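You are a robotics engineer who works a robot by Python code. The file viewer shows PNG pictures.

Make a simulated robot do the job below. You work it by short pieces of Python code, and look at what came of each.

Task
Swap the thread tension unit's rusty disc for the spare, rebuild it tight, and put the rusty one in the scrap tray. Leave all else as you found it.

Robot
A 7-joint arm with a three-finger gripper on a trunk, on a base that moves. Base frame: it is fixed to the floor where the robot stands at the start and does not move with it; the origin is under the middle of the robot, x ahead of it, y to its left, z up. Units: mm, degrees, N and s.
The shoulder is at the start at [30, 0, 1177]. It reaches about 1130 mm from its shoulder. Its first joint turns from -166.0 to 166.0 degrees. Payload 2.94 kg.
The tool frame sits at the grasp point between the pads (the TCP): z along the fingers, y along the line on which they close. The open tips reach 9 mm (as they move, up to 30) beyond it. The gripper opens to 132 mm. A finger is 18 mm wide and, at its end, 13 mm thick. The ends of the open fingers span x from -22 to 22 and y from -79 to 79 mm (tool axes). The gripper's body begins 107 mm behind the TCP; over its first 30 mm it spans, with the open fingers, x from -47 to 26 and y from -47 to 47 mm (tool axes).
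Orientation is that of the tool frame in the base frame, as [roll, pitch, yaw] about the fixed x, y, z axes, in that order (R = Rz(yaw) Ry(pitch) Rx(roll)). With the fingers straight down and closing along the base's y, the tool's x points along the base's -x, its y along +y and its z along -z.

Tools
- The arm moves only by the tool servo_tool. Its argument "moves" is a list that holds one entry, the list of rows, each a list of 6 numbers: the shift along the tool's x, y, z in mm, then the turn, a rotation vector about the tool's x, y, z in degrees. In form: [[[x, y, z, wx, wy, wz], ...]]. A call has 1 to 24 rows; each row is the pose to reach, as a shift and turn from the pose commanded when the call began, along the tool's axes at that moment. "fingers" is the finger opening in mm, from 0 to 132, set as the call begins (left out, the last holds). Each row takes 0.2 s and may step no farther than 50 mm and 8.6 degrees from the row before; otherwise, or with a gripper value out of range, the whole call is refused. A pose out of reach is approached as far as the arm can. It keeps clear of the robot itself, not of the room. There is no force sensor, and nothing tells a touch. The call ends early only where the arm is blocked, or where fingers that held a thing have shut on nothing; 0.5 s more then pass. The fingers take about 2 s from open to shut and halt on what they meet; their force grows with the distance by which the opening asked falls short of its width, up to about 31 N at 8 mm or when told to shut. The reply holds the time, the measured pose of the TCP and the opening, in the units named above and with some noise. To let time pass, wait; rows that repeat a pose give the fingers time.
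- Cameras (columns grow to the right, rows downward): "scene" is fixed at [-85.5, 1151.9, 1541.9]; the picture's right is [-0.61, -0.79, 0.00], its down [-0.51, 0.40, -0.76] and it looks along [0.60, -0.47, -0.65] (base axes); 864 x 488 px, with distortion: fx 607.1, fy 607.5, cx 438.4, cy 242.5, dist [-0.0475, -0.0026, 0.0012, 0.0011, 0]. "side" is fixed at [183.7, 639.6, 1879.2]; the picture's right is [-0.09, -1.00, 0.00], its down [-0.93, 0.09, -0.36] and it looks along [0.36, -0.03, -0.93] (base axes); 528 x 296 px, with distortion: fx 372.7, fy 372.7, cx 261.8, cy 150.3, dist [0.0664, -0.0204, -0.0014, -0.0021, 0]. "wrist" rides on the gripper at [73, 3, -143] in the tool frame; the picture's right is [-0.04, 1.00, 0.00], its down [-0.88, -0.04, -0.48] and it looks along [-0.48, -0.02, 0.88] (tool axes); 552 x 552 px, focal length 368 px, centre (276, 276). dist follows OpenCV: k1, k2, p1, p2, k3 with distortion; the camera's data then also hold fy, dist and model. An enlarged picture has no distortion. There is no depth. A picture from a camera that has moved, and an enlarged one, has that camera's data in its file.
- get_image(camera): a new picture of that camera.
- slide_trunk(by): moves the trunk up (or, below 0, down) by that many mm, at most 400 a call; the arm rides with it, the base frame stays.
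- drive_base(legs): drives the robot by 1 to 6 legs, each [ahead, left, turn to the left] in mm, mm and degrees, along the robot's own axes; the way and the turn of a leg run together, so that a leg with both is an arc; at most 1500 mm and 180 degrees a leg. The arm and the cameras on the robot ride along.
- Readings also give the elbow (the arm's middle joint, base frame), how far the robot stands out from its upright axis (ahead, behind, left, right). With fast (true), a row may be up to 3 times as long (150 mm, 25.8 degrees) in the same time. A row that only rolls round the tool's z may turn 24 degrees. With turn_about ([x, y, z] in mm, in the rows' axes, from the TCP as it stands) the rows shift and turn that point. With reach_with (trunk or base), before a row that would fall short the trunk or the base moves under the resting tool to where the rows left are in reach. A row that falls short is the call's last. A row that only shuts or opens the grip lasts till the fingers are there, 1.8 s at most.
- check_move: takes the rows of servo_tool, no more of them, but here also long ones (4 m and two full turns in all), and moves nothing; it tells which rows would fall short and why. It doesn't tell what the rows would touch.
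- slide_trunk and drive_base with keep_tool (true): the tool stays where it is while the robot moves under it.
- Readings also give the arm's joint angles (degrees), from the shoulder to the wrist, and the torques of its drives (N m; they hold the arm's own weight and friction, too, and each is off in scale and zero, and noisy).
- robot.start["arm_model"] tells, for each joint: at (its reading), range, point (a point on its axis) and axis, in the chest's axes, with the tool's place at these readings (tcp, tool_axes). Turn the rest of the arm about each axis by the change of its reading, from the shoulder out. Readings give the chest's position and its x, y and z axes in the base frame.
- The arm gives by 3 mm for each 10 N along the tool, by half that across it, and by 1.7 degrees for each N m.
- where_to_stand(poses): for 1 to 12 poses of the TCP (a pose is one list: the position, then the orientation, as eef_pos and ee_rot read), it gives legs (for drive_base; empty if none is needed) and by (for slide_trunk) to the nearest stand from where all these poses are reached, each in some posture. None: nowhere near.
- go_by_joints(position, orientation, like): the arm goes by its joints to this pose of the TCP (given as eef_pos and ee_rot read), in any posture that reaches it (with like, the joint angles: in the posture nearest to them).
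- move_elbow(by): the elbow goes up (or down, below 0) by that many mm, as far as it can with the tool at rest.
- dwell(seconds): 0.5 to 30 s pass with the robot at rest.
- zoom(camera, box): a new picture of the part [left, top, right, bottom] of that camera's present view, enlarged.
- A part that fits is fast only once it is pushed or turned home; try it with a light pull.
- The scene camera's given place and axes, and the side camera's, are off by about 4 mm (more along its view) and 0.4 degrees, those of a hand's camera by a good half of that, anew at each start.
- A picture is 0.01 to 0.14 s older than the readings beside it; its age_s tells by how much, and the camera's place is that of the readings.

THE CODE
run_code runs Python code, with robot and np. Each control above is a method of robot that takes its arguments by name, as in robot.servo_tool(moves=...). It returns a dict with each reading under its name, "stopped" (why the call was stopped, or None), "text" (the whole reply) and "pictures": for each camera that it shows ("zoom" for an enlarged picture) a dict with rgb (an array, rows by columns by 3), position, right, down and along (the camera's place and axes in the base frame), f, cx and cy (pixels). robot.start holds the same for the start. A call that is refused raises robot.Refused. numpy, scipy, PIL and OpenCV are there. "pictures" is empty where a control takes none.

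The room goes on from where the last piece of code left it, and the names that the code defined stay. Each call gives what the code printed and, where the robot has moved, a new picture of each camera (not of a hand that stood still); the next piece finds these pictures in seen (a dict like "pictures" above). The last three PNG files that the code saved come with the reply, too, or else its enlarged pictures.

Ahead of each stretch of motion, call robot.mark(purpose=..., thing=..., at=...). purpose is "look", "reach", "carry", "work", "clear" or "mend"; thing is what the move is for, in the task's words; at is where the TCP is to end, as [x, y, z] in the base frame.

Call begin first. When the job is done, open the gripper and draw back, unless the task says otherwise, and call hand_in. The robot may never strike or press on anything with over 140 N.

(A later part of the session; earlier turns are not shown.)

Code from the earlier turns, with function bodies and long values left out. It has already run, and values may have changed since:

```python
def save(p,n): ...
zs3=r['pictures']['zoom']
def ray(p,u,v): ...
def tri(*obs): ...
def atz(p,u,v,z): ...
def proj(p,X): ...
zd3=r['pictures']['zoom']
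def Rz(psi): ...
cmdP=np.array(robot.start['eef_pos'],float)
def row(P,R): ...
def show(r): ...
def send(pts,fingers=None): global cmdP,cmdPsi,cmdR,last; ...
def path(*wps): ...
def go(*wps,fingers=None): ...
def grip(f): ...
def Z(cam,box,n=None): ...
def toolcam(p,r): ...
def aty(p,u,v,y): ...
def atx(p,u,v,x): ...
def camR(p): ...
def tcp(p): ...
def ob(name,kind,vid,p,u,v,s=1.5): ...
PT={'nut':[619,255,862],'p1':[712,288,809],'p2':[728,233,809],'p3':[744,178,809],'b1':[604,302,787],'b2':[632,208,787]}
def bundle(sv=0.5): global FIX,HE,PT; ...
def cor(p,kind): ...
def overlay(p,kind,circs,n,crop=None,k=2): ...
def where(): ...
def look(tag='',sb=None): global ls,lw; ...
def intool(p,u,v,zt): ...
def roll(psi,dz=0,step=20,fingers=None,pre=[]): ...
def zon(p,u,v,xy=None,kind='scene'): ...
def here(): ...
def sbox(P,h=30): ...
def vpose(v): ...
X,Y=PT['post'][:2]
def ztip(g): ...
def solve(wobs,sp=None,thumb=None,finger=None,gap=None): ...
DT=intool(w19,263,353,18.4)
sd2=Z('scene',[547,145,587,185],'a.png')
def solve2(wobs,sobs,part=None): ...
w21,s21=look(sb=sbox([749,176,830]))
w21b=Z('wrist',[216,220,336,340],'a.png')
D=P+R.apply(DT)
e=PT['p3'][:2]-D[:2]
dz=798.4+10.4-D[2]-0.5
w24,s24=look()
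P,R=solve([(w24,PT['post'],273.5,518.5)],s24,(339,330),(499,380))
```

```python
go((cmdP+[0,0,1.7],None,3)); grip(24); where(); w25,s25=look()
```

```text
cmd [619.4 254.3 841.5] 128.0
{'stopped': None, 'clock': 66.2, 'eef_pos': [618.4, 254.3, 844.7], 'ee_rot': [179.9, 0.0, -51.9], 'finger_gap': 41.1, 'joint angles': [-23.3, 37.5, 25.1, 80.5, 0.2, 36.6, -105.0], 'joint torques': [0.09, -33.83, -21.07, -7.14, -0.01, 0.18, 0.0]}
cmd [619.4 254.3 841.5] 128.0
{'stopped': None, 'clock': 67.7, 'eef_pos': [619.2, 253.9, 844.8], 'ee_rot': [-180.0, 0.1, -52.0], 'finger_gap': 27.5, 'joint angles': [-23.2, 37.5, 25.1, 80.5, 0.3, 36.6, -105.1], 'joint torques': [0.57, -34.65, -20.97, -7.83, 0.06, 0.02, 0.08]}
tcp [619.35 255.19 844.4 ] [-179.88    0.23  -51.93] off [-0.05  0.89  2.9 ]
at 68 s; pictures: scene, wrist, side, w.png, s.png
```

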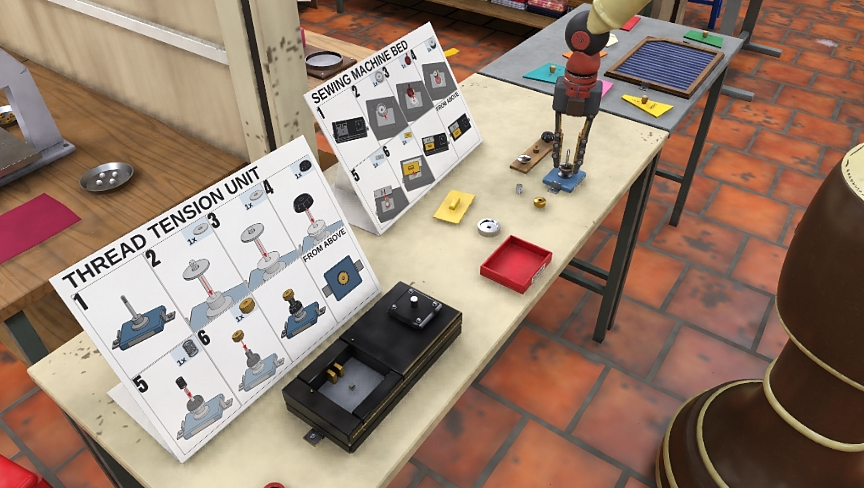

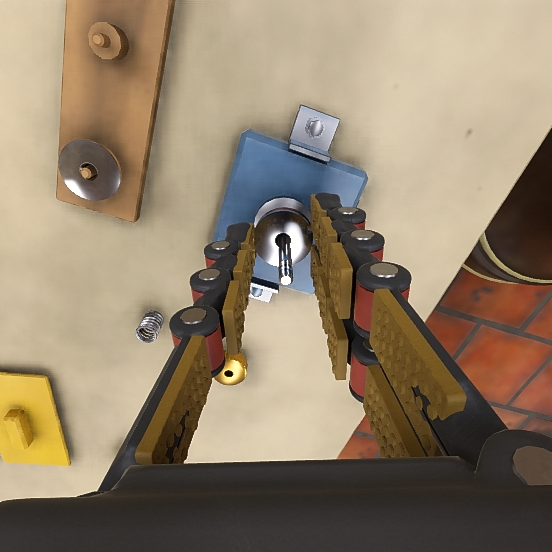

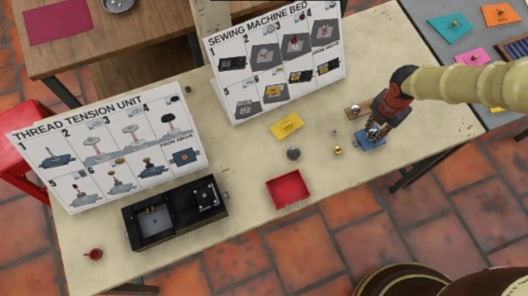

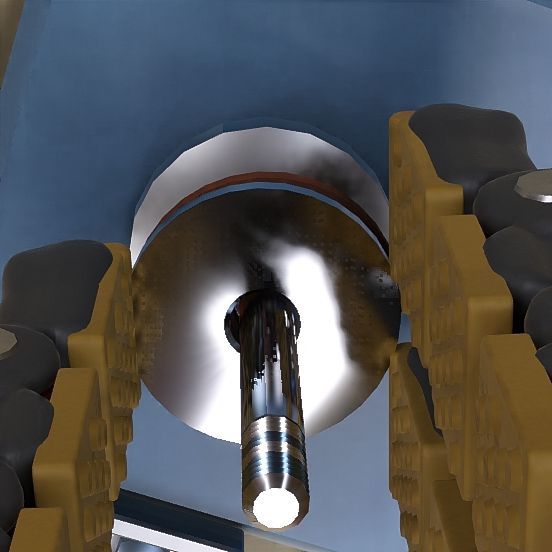

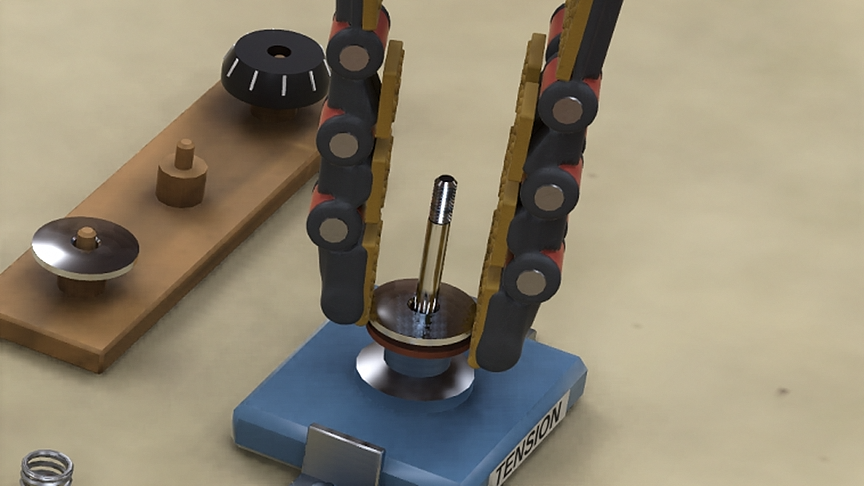

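```python
P25,R=solve([(w25,PT['post'],275.5,508)],s25,(363,325),(473,367))
robot.mark(purpose='carry',thing='good upper disc',at=[732.2,231.5,827])
go((cmdP+[-0.4,-0.2,4],None,4),(cmdP+[-0.4,-0.2,34],None,10)); where(); w26,s26=look()
```

```text
TCP [619.4  255.18 844.6 ] tip z 815.66 off [-0.    0.88  3.1 ] res [ 0.  -0.   0.1  0.   0.   1.   0.4 -0.9 -0.3]
cmd [619.  254.1 875.5] 128.0
{'stopped': None, 'clock': 69.1, 'eef_pos': [618.1, 255.4, 877.9], 'ee_rot': [-180.0, 0.1, -52.0], 'finger_gap': 27.5, 'joint angles': [-23.3, 34.5, 24.2, 81.8, 0.3, 39.1, -105.0], 'joint torques': [0.31, -33.39, -21.51, -8.24, -0.08, 0.22, 0.08]}
tcp [617.9  254.8  879.52] [-179.89    0.24  -51.92] off [-1.1   0.7   4.02]
at 69 s; pictures: scene, wrist, side, w.png, s.png
```

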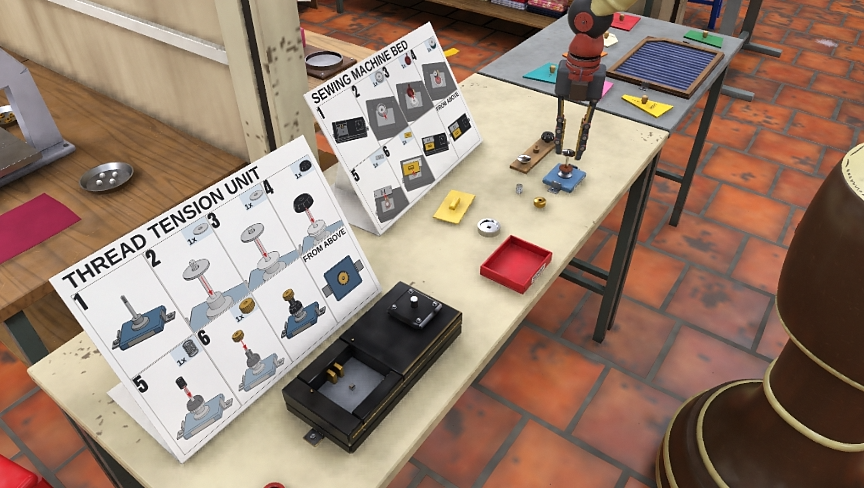

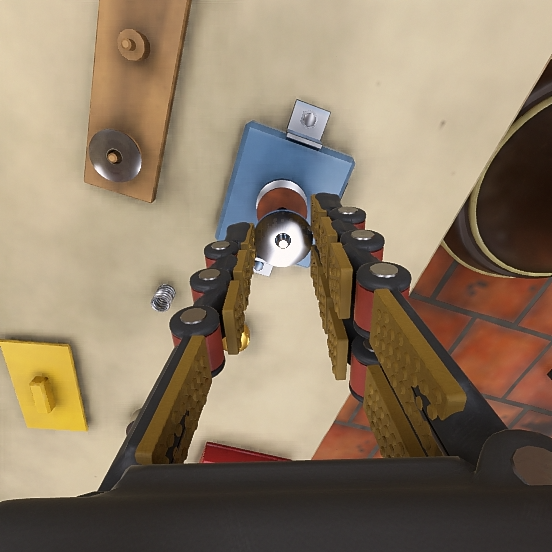

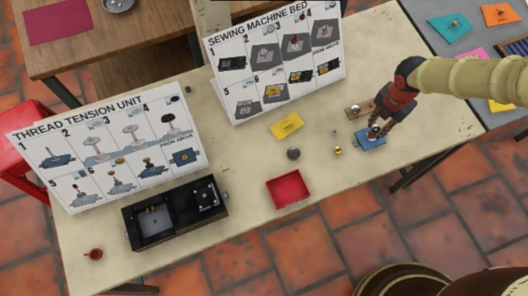

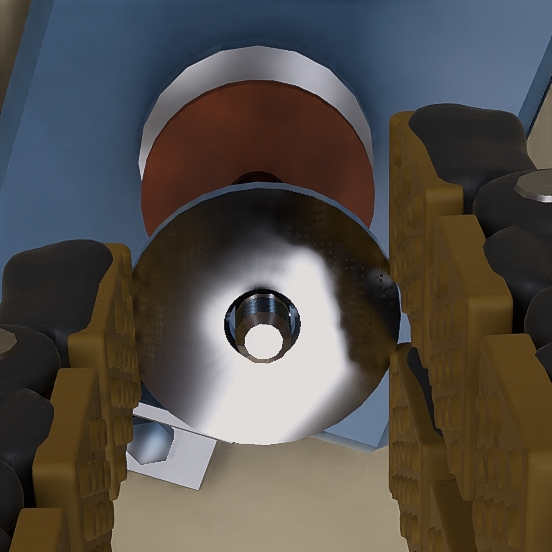

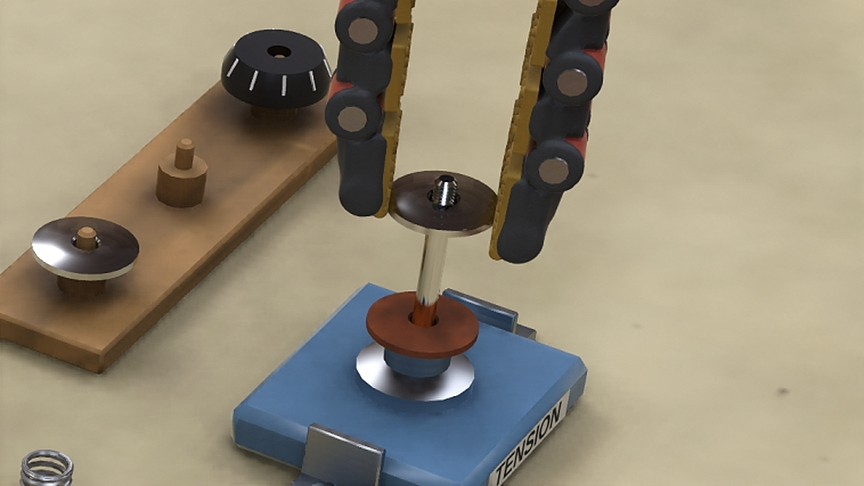

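```python
GT=intool(w26,262,326,26);print(GT)
go((cmdP+[0,0,20],None,10),([645,249,897],128,30),([718,234,880],128,30),([732.8,230.5,858],128,25),([732.8,230.5,836.5],128,11)); where()
w27,s27=look(sb=sbox([732,231,820])); w27b=Z('wrist',[216,220,336,340],'a.png'); print(proj(cor(w27b,'wrist'),PT['p1']))
```

```text
[ 0.06 -0.08 26.  ]
cmd [732.8 230.5 836.5] 128.0
{'stopped': None, 'clock': 71.4, 'eef_pos': [732.6, 231.0, 838.3], 'ee_rot': [-180.0, 0.1, -52.0], 'finger_gap': 27.5, 'joint angles': [-18.0, 51.0, 18.2, 63.1, 0.2, 47.3, -110.2], 'joint torques': [0.74, -39.73, -22.87, -8.79, 0.07, 0.03, -0.01]}
tcp [732.54 230.36 838.45] [179.98   0.19 -51.86] off [-0.26 -0.14  1.95]
[154.89631253 482.15810428]
at 71 s; pictures: scene, wrist, side, w.png, s.png, a.png
```

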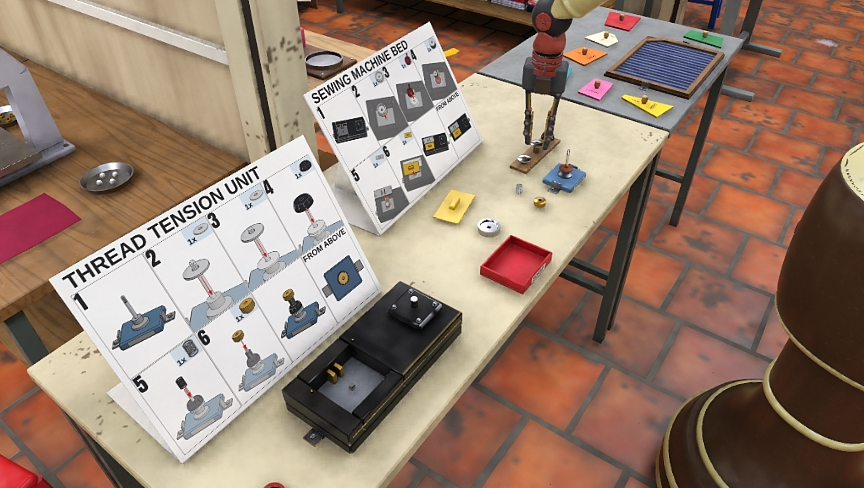

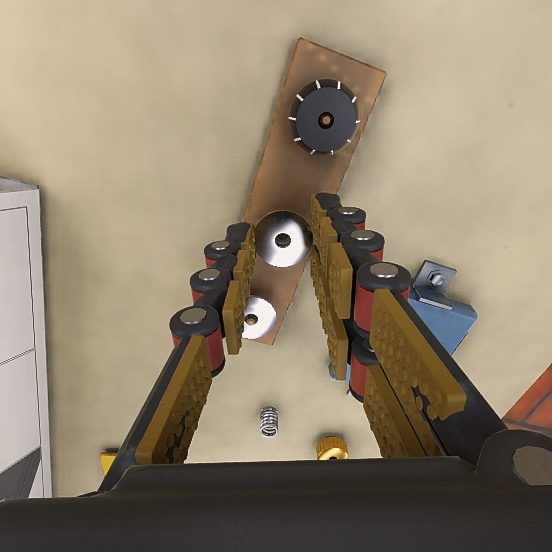

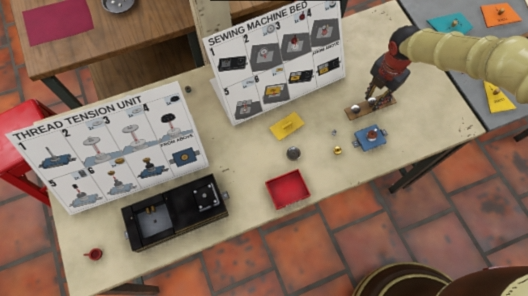

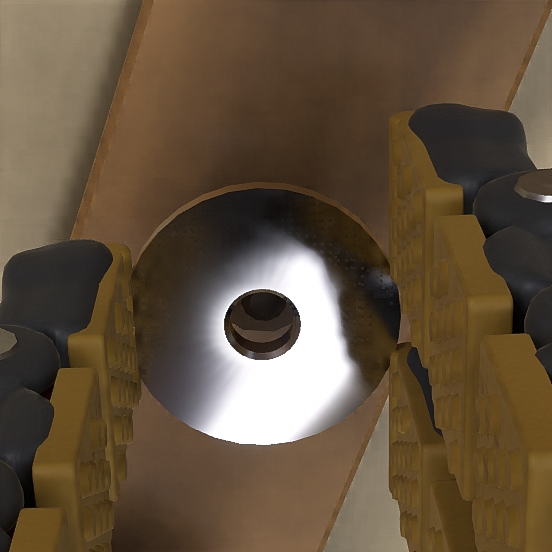

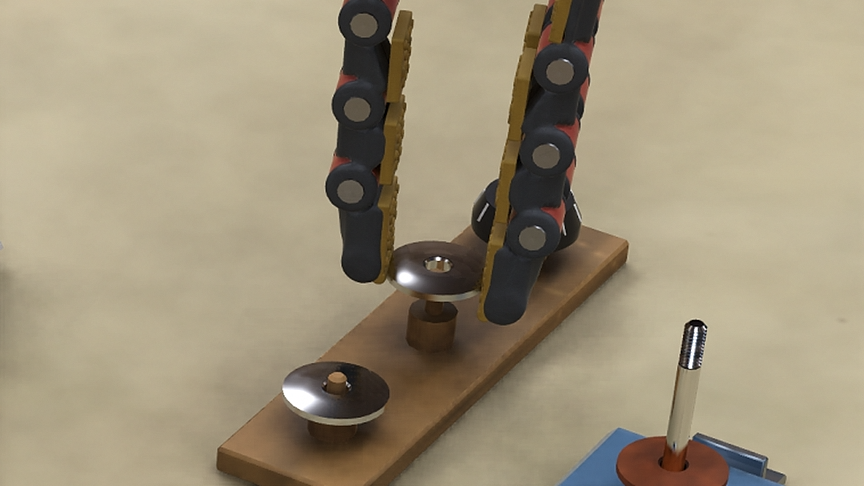

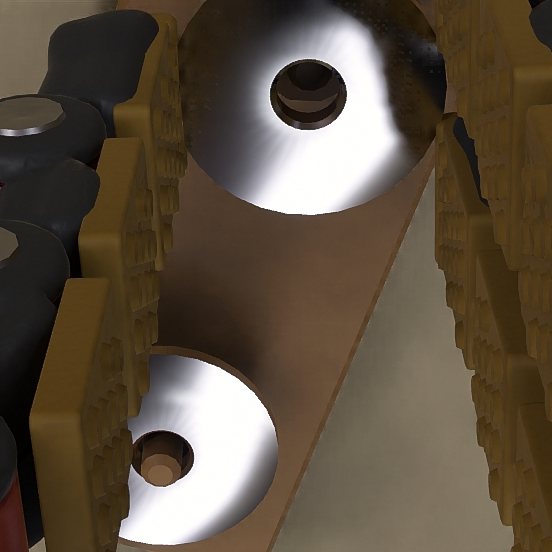

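```python
GT=intool(w27,262.3,324.5,26)
P,R=solve2([(w27b,PT['p1'],160,473),(w27,PT['p2'],264,301)],[(s27,GT,438,264)],GT)
D=P+R.apply(GT); e=PT['p2'][:2]-D[:2]; dz=798.5+4-D[2]-0.2; print(e,dz)
if np.linalg.norm(e)<2:
    go((cmdP+np.r_[e*.8,-1],None,3),(cmdP+np.r_[e*.8,dz],None,3)); where()
    w28,s28=look(sb=sbox([732,231,820]))
```

```text
TCP [732.58 231.37 839.54] off [-0.22  0.87  3.04] res [ 0.   0.7  0.7  0.  -0.7 -0.3  0.7 -0.5  0.3]
part [732.69 231.28 813.54]
[-0.49917807  0.228937  ] -11.2361233672254
cmd [732.4 230.7 825.3] 128.0
{'stopped': None, 'clock': 72.8, 'eef_pos': [729.8, 230.6, 828.6], 'ee_rot': [-180.0, 0.2, -52.0], 'finger_gap': 27.5, 'joint angles': [-18.1, 51.8, 18.4, 62.7, 0.2, 46.7, -110.2], 'joint torques': [0.43, -40.4, -23.11, -9.48, -0.02, 0.15, 0.07]}
tcp [730.64 230.87 828.68] [ 1.7996e+02  1.4000e-01 -5.1910e+01] off [-1.76  0.18  3.42]
at 73 s; pictures: scene, wrist, side, w.png, s.png
```

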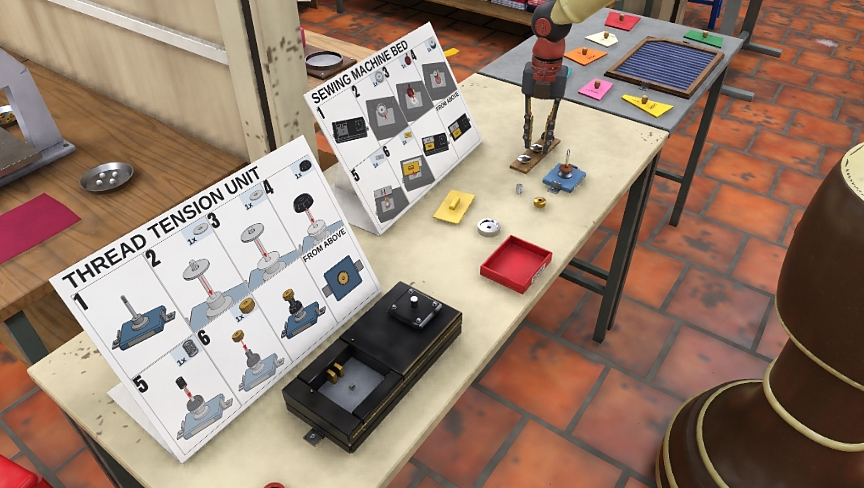

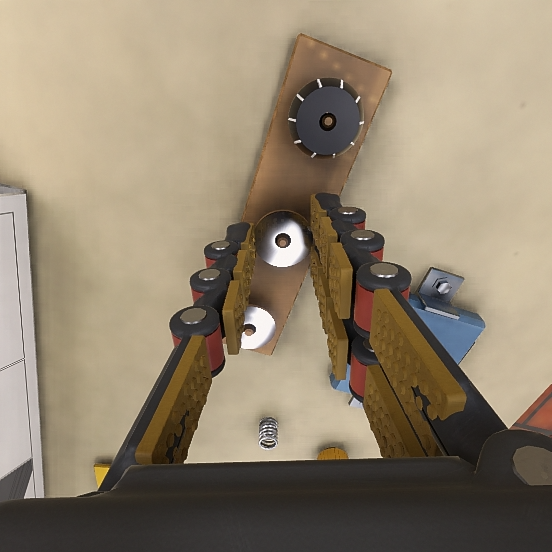

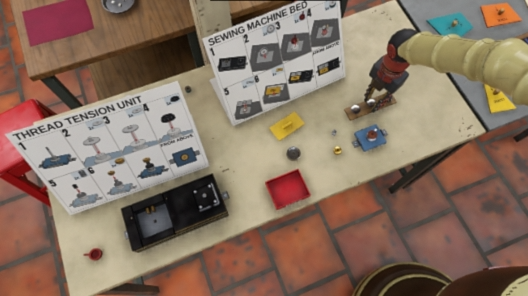

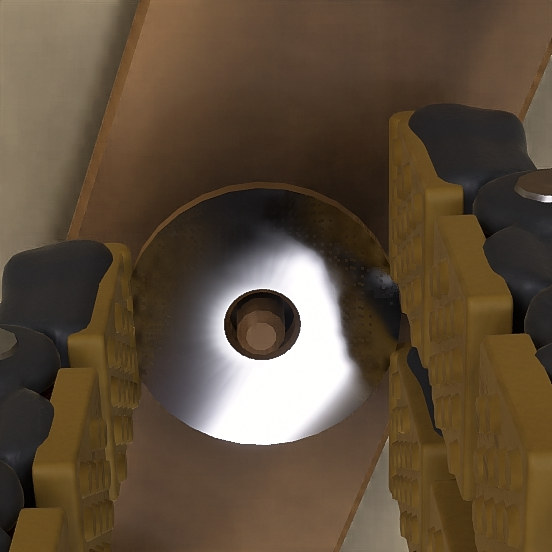

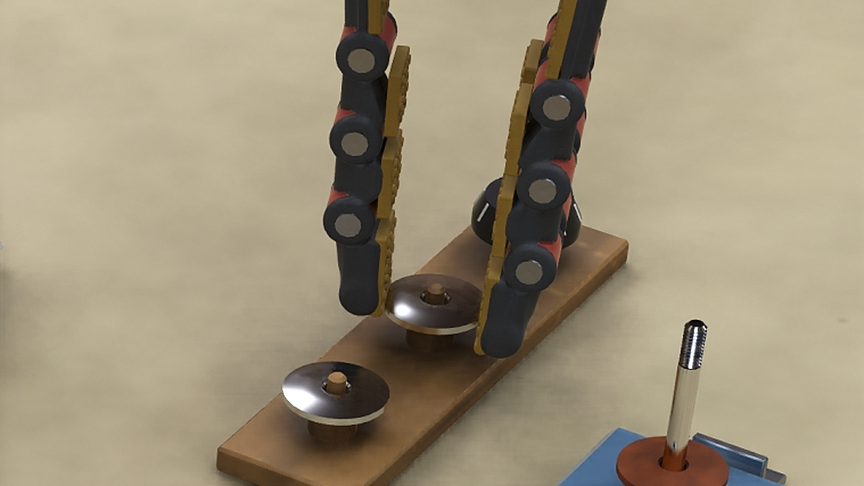

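```python
GOODCMD=cmdP.copy()
robot.mark(purpose='clear',thing='good upper disc',at=[732.2,231.5,852])
grip(40)
robot.mark(purpose='reach',thing='rusty disc',at=[619,255,838])
go((cmdP+[0,0,24],None,12),([690,240,888],128,35),([632,252,902],128,35),([619.1,254.1,893],128,20),([619.1,254.1,842],128,14),([619.1,254.1,835.2],128,7)); Pq=where()
w29,s29=look('1')
if np.linalg.norm(Pq-[619,255,838])<3.5:
    grip(24); w30,s30=look()
```

```text
cmd [732.4 230.7 825.3] 128.0
{'stopped': None, 'clock': 73.7, 'eef_pos': [730.3, 230.9, 828.7], 'ee_rot': [179.9, 0.1, -52.0], 'finger_gap': 40.4, 'joint angles': [-18.1, 52.0, 18.3, 62.6, 0.2, 46.9, -110.1], 'joint torques': [0.47, -39.0, -22.85, -9.3, 0.07, 0.12, -0.02]}
cmd [619.1 254.1 835.2] 128.0
{'stopped': None, 'clock': 76.5, 'eef_pos': [617.3, 253.8, 837.3], 'ee_rot': [179.9, 0.1, -52.0], 'finger_gap': 40.4, 'joint angles': [-23.2, 37.4, 26.4, 79.7, 0.2, 36.3, -105.0], 'joint torques': [0.51, -34.74, -20.9, -7.03, 0.03, 0.02, 0.11]}
tcp [617.64 254.14 838.34] [ 1.7984e+02  1.2000e-01 -5.1910e+01] off [-1.46  0.04  3.14]
cmd [619.1 254.1 835.2] 128.0
{'stopped': None, 'clock': 77.7, 'eef_pos': [618.7, 253.0, 836.9], 'ee_rot': [-179.7, 0.3, -51.8], 'finger_gap': 27.7, 'joint angles': [-23.2, 37.3, 26.4, 79.8, 0.6, 36.0, -105.4], 'joint torques': [0.61, -34.92, -21.12, -7.21, 0.03, -0.03, -0.01]}
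at 78 s; pictures: scene, wrist, side, s1.png, w.png, s.png
```

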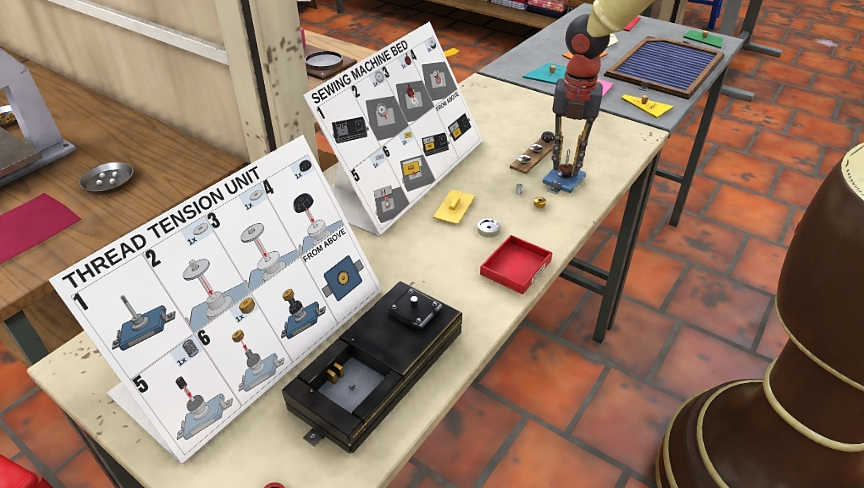

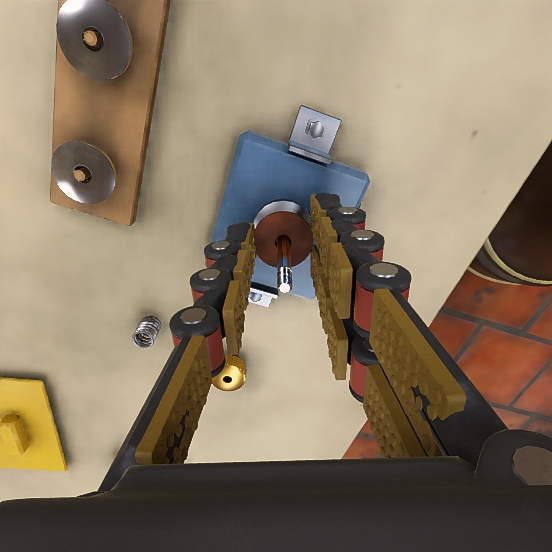

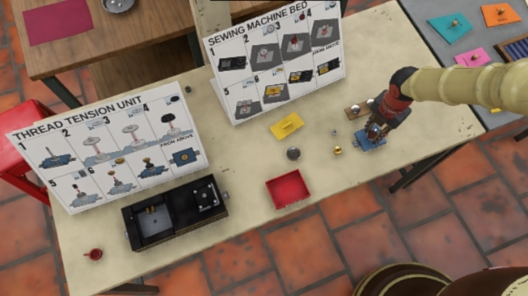

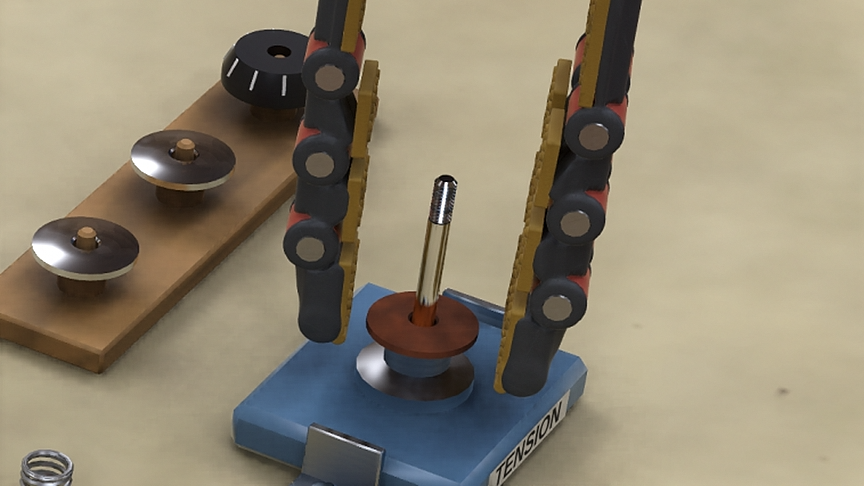

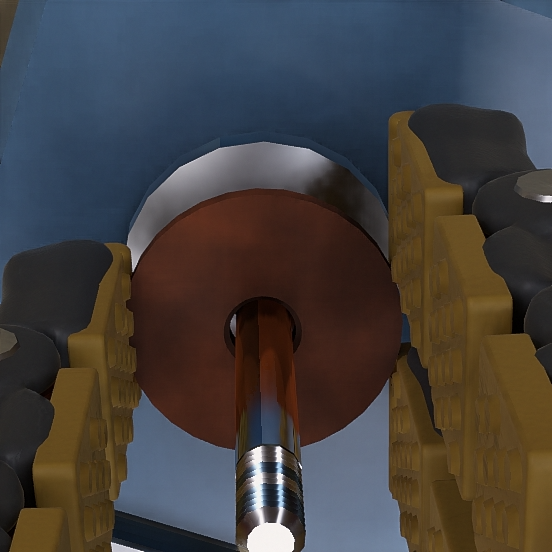

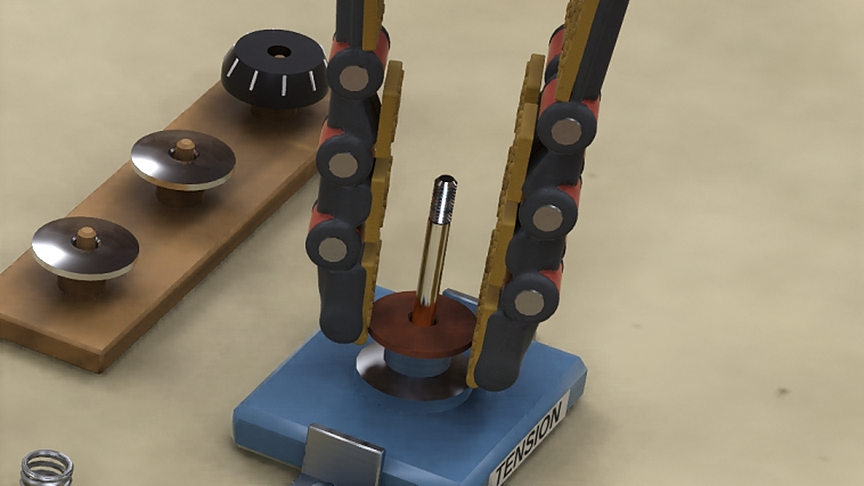

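```python
a,b=cor(zs3,'scene'),cor(zd3,'side')
T=np.array([tri((a,497,223),(b,295,125))[0],tri((a,664,294),(b,340,222))[0],tri((a,550,427),(b,215,275))[0],tri((a,372,348),(b,172,173))[0]]);print(T,T.mean(0))
tx,ty=T.mean(0)[:2]; print('floor',zon(zs3,497,254,T[0,:2]+0.05*(T[2,:2]-T[0,:2])))
robot.mark(purpose='carry',thing='rusty disc',at=[round(tx),round(ty),815])
go((cmdP+[-0.2,0,5],None,5),(cmdP+[-0.2,0,62],None,12),([603,285,900],126,36),([500,485,880],113,46),([tx,ty,853],110,36),([tx,ty,820],110,17),([tx,ty,812],110,8)); where()
w31,s31=look(sb=sbox([tx,ty,800],45))
```

```text
[[532.5 497.1 803.2]
 [448.  472.3 804.1]
 [414.  576.7 808.5]
 [500.8 601.9 805.1]] [473.825 537.    805.225]
floor [526.51 501.01 790.05]
cmd [473.8 537.  812. ] 110.0
{'stopped': None, 'clock': 81.8, 'eef_pos': [472.2, 537.5, 814.3], 'ee_rot': [180.0, 0.1, -70.0], 'finger_gap': 27.7, 'joint angles': [-50.5, 46.1, 23.5, 69.2, 0.2, 40.7, -59.7], 'joint torques': [0.82, -37.12, -21.97, -8.35, 0.16, 0.26, -0.07]}
tcp [471.68 538.04 816.  ] [179.98   0.24 -69.97] off [-2.14  1.04  4.  ]
at 82 s; pictures: scene, wrist, side, w.png, s.png
```

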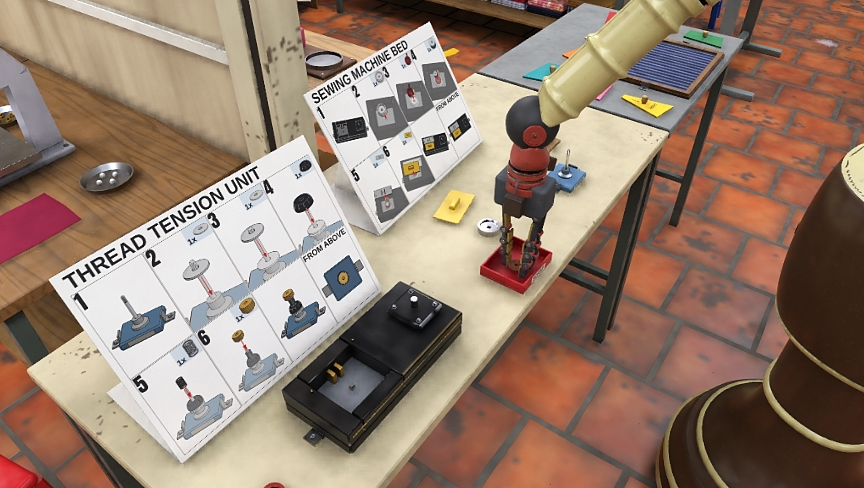

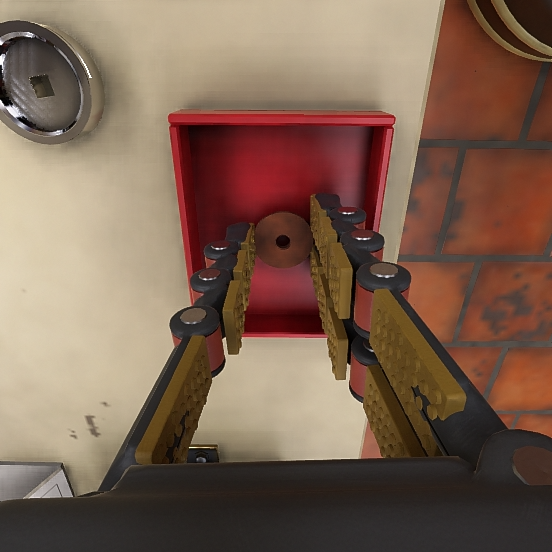

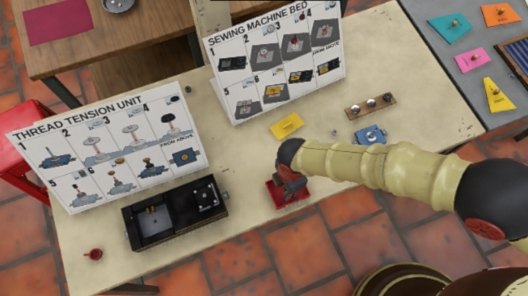

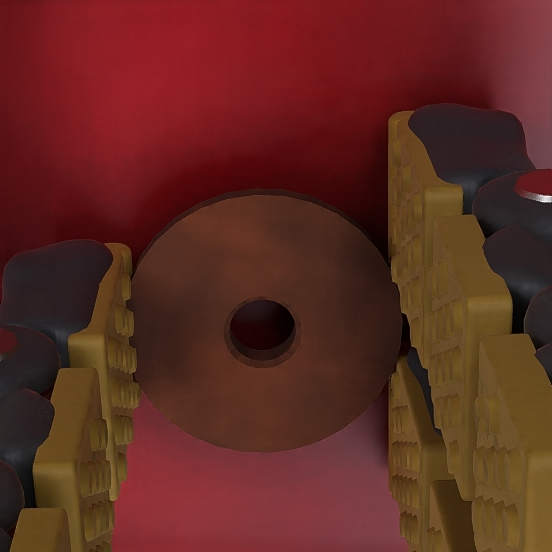

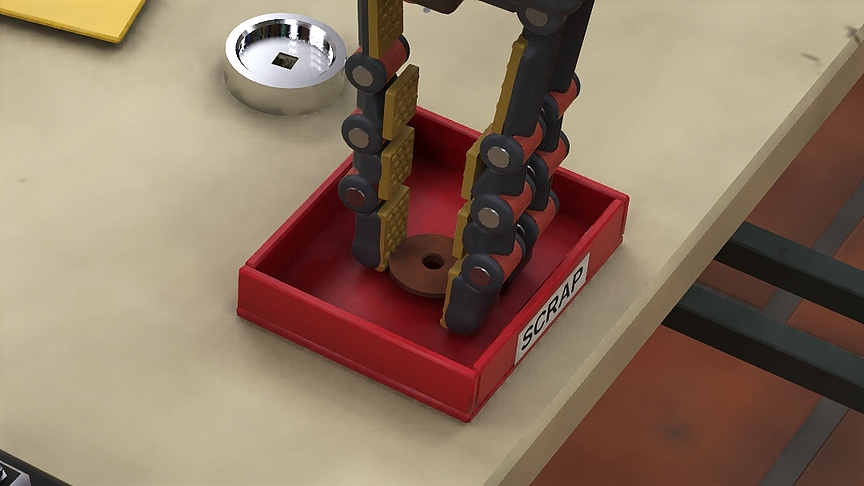

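```python
robot.mark(purpose='clear',thing='rusty disc',at=[round(tx),round(ty),855])
grip(38)
robot.mark(purpose='reach',thing='spare disc',at=[715.2,287,826.5])
go((cmdP+[0,0,40],None,20),([500,510,870],113,42),([697,306,868],128,48),([715.9,286.1,850],128,33),([715.9,286.1,823.7],128,9)); where()
w32,s32=look(sb=sbox([715,287,815]))
```

```text
cmd [473.8 537.  812. ] 110.0
{'stopped': None, 'clock': 82.7, 'eef_pos': [473.5, 538.3, 814.2], 'ee_rot': [179.9, 0.1, -70.0], 'finger_gap': 38.4, 'joint angles': [-50.4, 47.3, 21.1, 70.7, 0.2, 40.5, -59.7], 'joint torques': [0.31, -37.79, -21.77, -8.15, 0.09, 0.14, 0.08]}
cmd [715.9 286.1 823.7] 128.0
{'stopped': None, 'clock': 85.7, 'eef_pos': [715.0, 286.0, 826.7], 'ee_rot': [-179.8, 0.1, -52.0], 'finger_gap': 38.4, 'joint angles': [-22.5, 52.7, 17.8, 62.2, 0.2, 46.9, -105.7], 'joint torques': [0.43, -40.57, -23.23, -8.8, -0.09, 0.02, 0.08]}
tcp [715.76 285.28 826.26] [-179.85    0.2   -51.93] off [-0.14 -0.82  2.56]
at 86 s; pictures: scene, wrist, side, w.png, s.png
```

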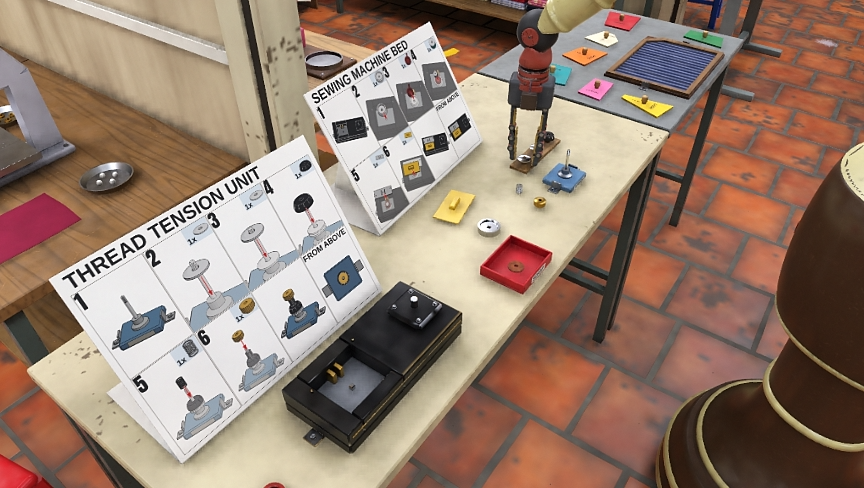

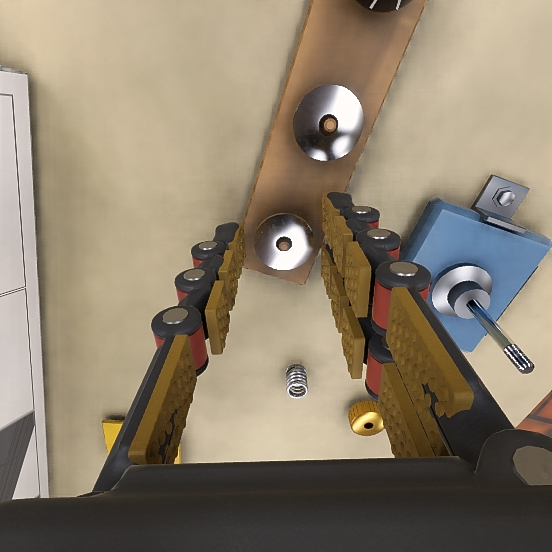

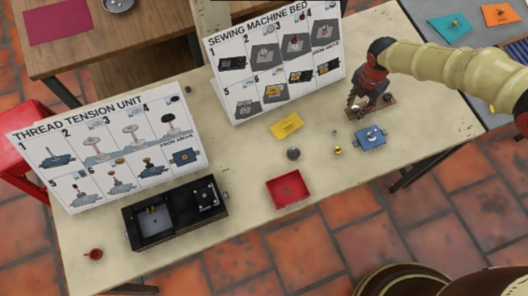

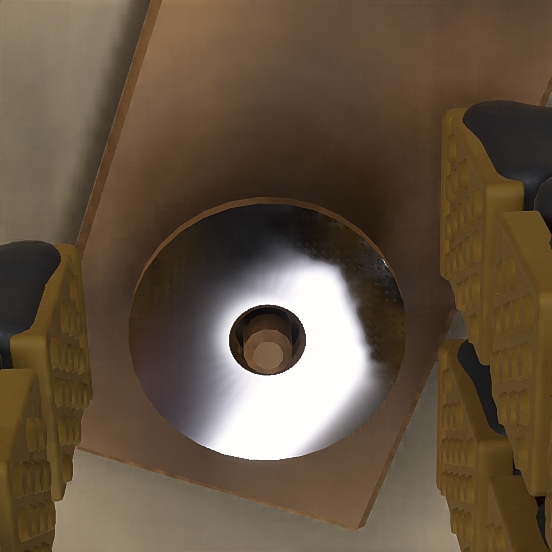

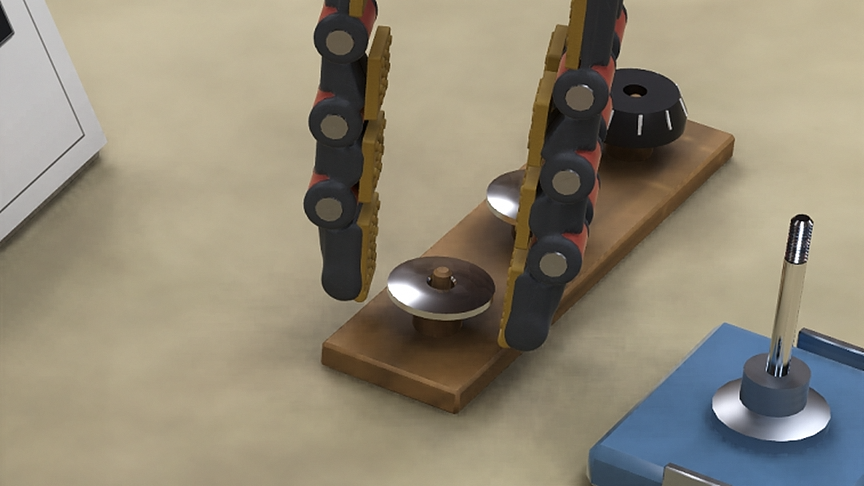

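```python
P32,R=solve([(w32,PT['p1'],267.5,355)],s32,(362,301),(502,347))
r=grip(24); w33,s33=look('1',sb=sbox([715,287,815]))
if r['finger_gap']>26:
    robot.mark(purpose='carry',thing='spare disc',at=[619,255,838.5])
    go((cmdP+[0,0,14],None,7),([708,284,865],128,28),([675,273,897],128,35),([628,257,902],128,30),([619.2,254.2,896],128,12),([619.2,254.2,887],128,9)); where()
    w34,s34=look()
```

```text
TCP [716.18 286.24 826.78] tip z 797.71 off [0.28 0.14 3.08] res [ 0.3  0.6  0.3 -0.2  0.1  0.5  0.6 -1.1 -0.6]
cmd [715.9 286.1 823.7] 128.0
{'stopped': None, 'clock': 86.4, 'eef_pos': [714.9, 286.5, 827.0], 'ee_rot': [-179.9, 0.1, -52.0], 'finger_gap': 27.8, 'joint angles': [-22.5, 52.8, 17.7, 62.0, 0.2, 47.1, -105.6], 'joint torques': [0.67, -39.69, -22.93, -9.22, -0.03, 0.09, 0.06]}
cmd [619.2 254.2 887. ] 128.0
{'stopped': None, 'clock': 88.9, 'eef_pos': [618.4, 253.1, 890.8], 'ee_rot': [-180.0, 0.2, -52.0], 'finger_gap': 27.8, 'joint angles': [-23.3, 33.3, 24.4, 81.9, 0.1, 40.2, -104.9], 'joint torques': [0.81, -33.48, -21.41, -8.0, 0.1, -0.01, 0.04]}
tcp [617.17 255.87 890.22] [-1.7999e+02  9.0000e-02 -5.1960e+01] off [-2.03  1.67  3.22]
at 89 s; pictures: scene, wrist, side, s1.png, w.png, s.png
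```

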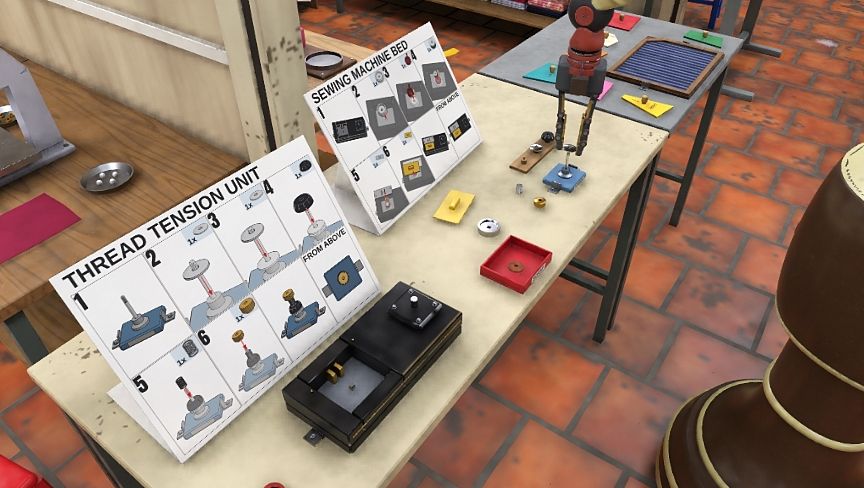

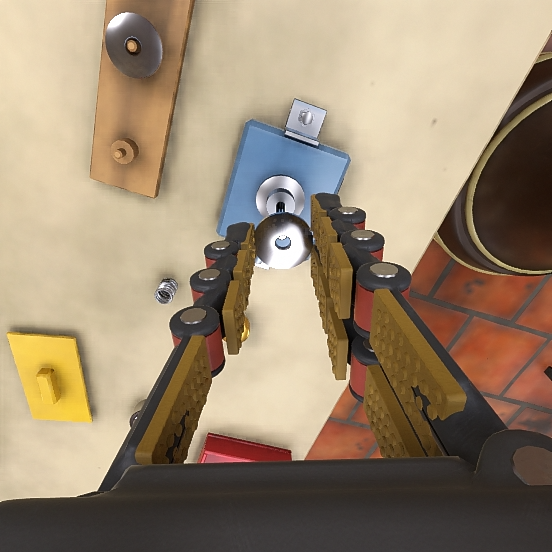

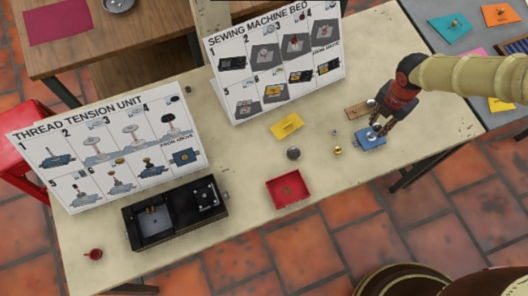

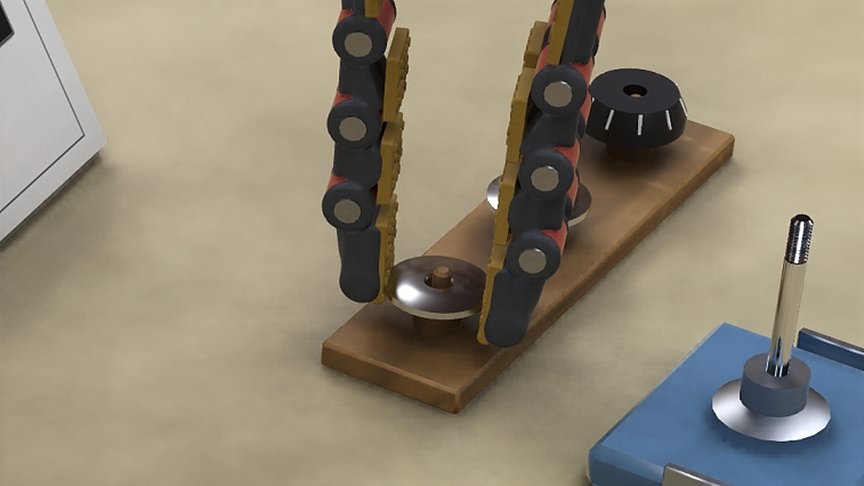

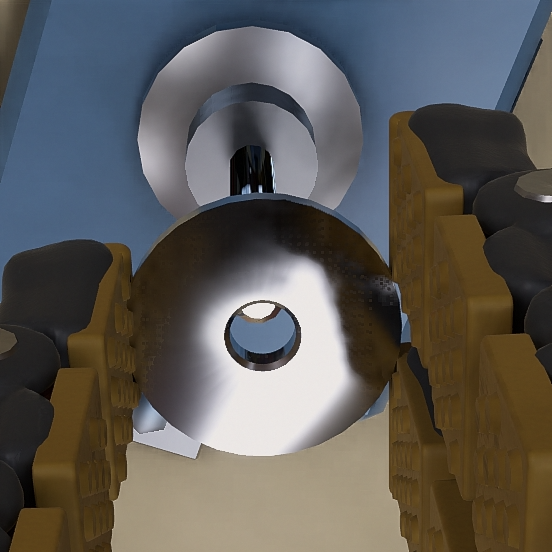

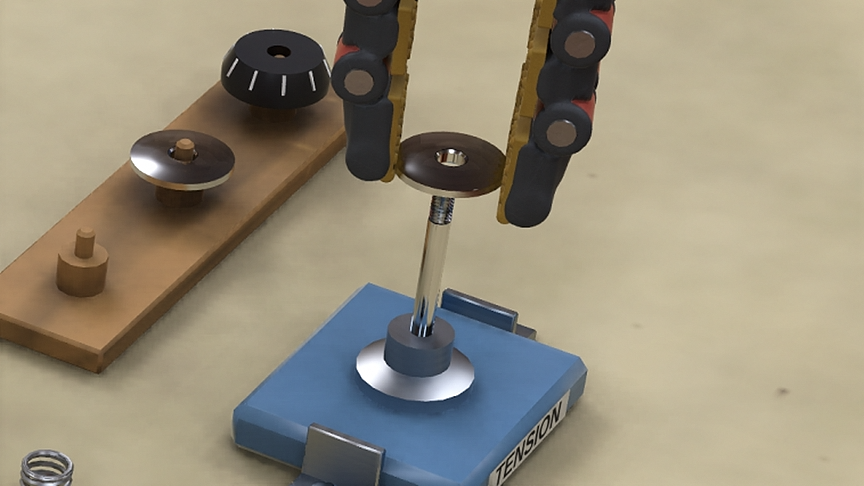

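```python
ST=intool(w34,262.3,335.7,24.3);print(ST)
P,R=solve2([(w34,PT['post'],258,300),(w34,[X,Y,810.6],251.5,164)],[(s34,ST,451,157)],ST)
D=P+R.apply(ST); e=PT['post'][:2]-D[:2]; dzS=814.6-D[2]; print(e,dzS); zS=cmdP[2]+dzS
if np.linalg.norm(e)<2:
    go((cmdP+np.r_[e*.8,-1.5],None,3),(cmdP+np.r_[e*.8,-11],None,3.5)); where()
    w35,s35=look()
```

```text
[-0.34 -0.09 24.3 ]
TCP [618.1  255.44 890.05] off [-1.1   1.24  3.05] res [ 0.6 -0.3 -0.1 -0.1 -0.6  0.8  0.6  0.9  0.2]
part [617.95 255.8  865.75]
[ 0.9623644  -0.71141354] -51.15085651987988
cmd [620.  253.6 876. ] 128.0
{'stopped': None, 'clock': 89.9, 'eef_pos': [619.1, 253.5, 877.2], 'ee_rot': [-180.0, 0.2, -52.0], 'finger_gap': 27.8, 'joint angles': [-23.2, 34.3, 24.7, 81.4, 0.1, 39.4, -105.0], 'joint torques': [1.27, -33.66, -21.51, -8.18, 0.04, 0.05, -0.02]}
tcp [618.15 255.08 878.04] [-1.7992e+02  1.0000e-01 -5.1930e+01] off [-1.82  1.44  2.04]
at 90 s; pictures: scene, wrist, side, w.png, s.png
```

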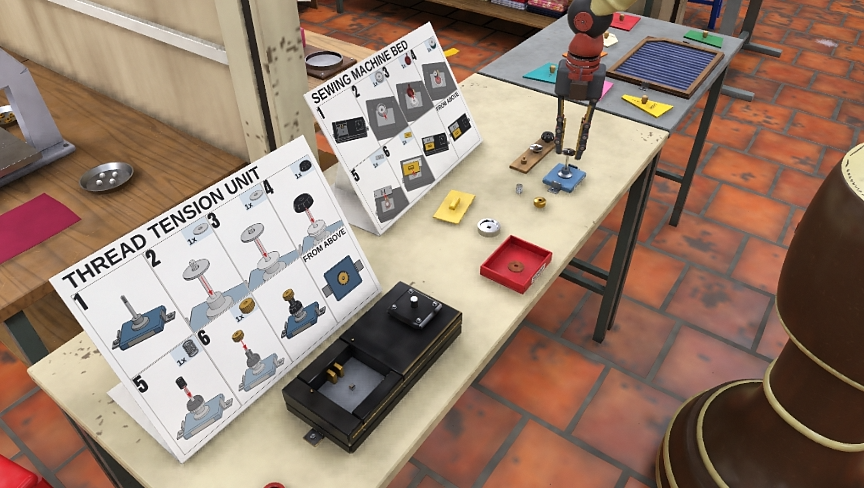

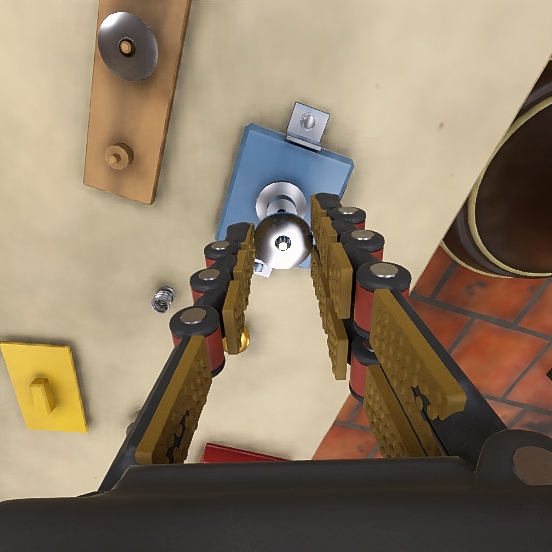

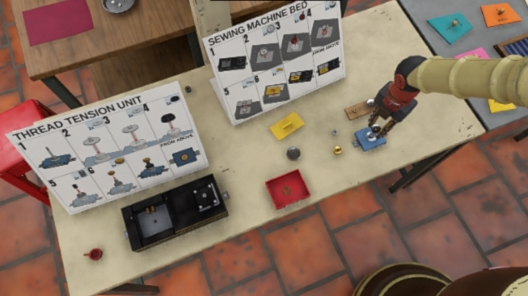

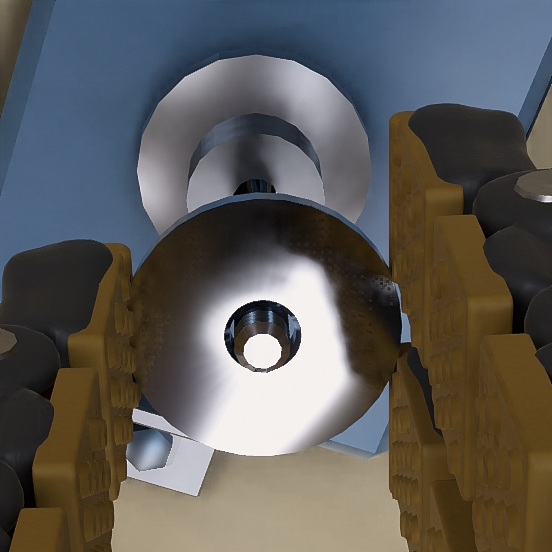

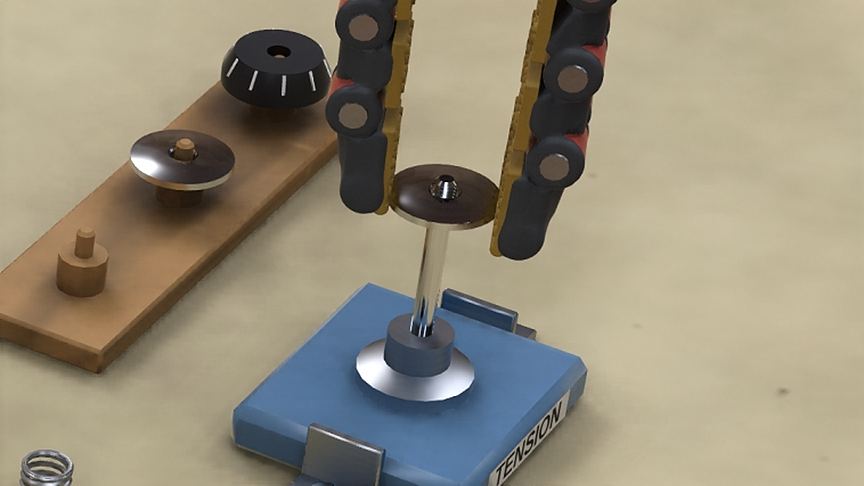

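```python
go(([619.4,253.9,zS+6],None,12),([619.3,254.0,zS-0.2],None,3.2)); where(); w36,s36=look()
```

```text
cmd [619.3 254.  835.6] 128.0
{'stopped': None, 'clock': 91.2, 'eef_pos': [617.8, 254.0, 838.4], 'ee_rot': [-179.8, 0.2, -52.0], 'finger_gap': 27.8, 'joint angles': [-23.2, 37.5, 26.1, 80.1, 0.4, 35.9, -105.1], 'joint torques': [-0.42, -34.8, -21.44, -7.94, 0.2, 0.15, 0.04]}
tcp [618.8  255.12 839.8 ] [-1.7979e+02  1.5000e-01 -5.1990e+01] off [-0.5   1.12  4.16]
at 91 s; pictures: scene, wrist, side, w.png, s.png
```

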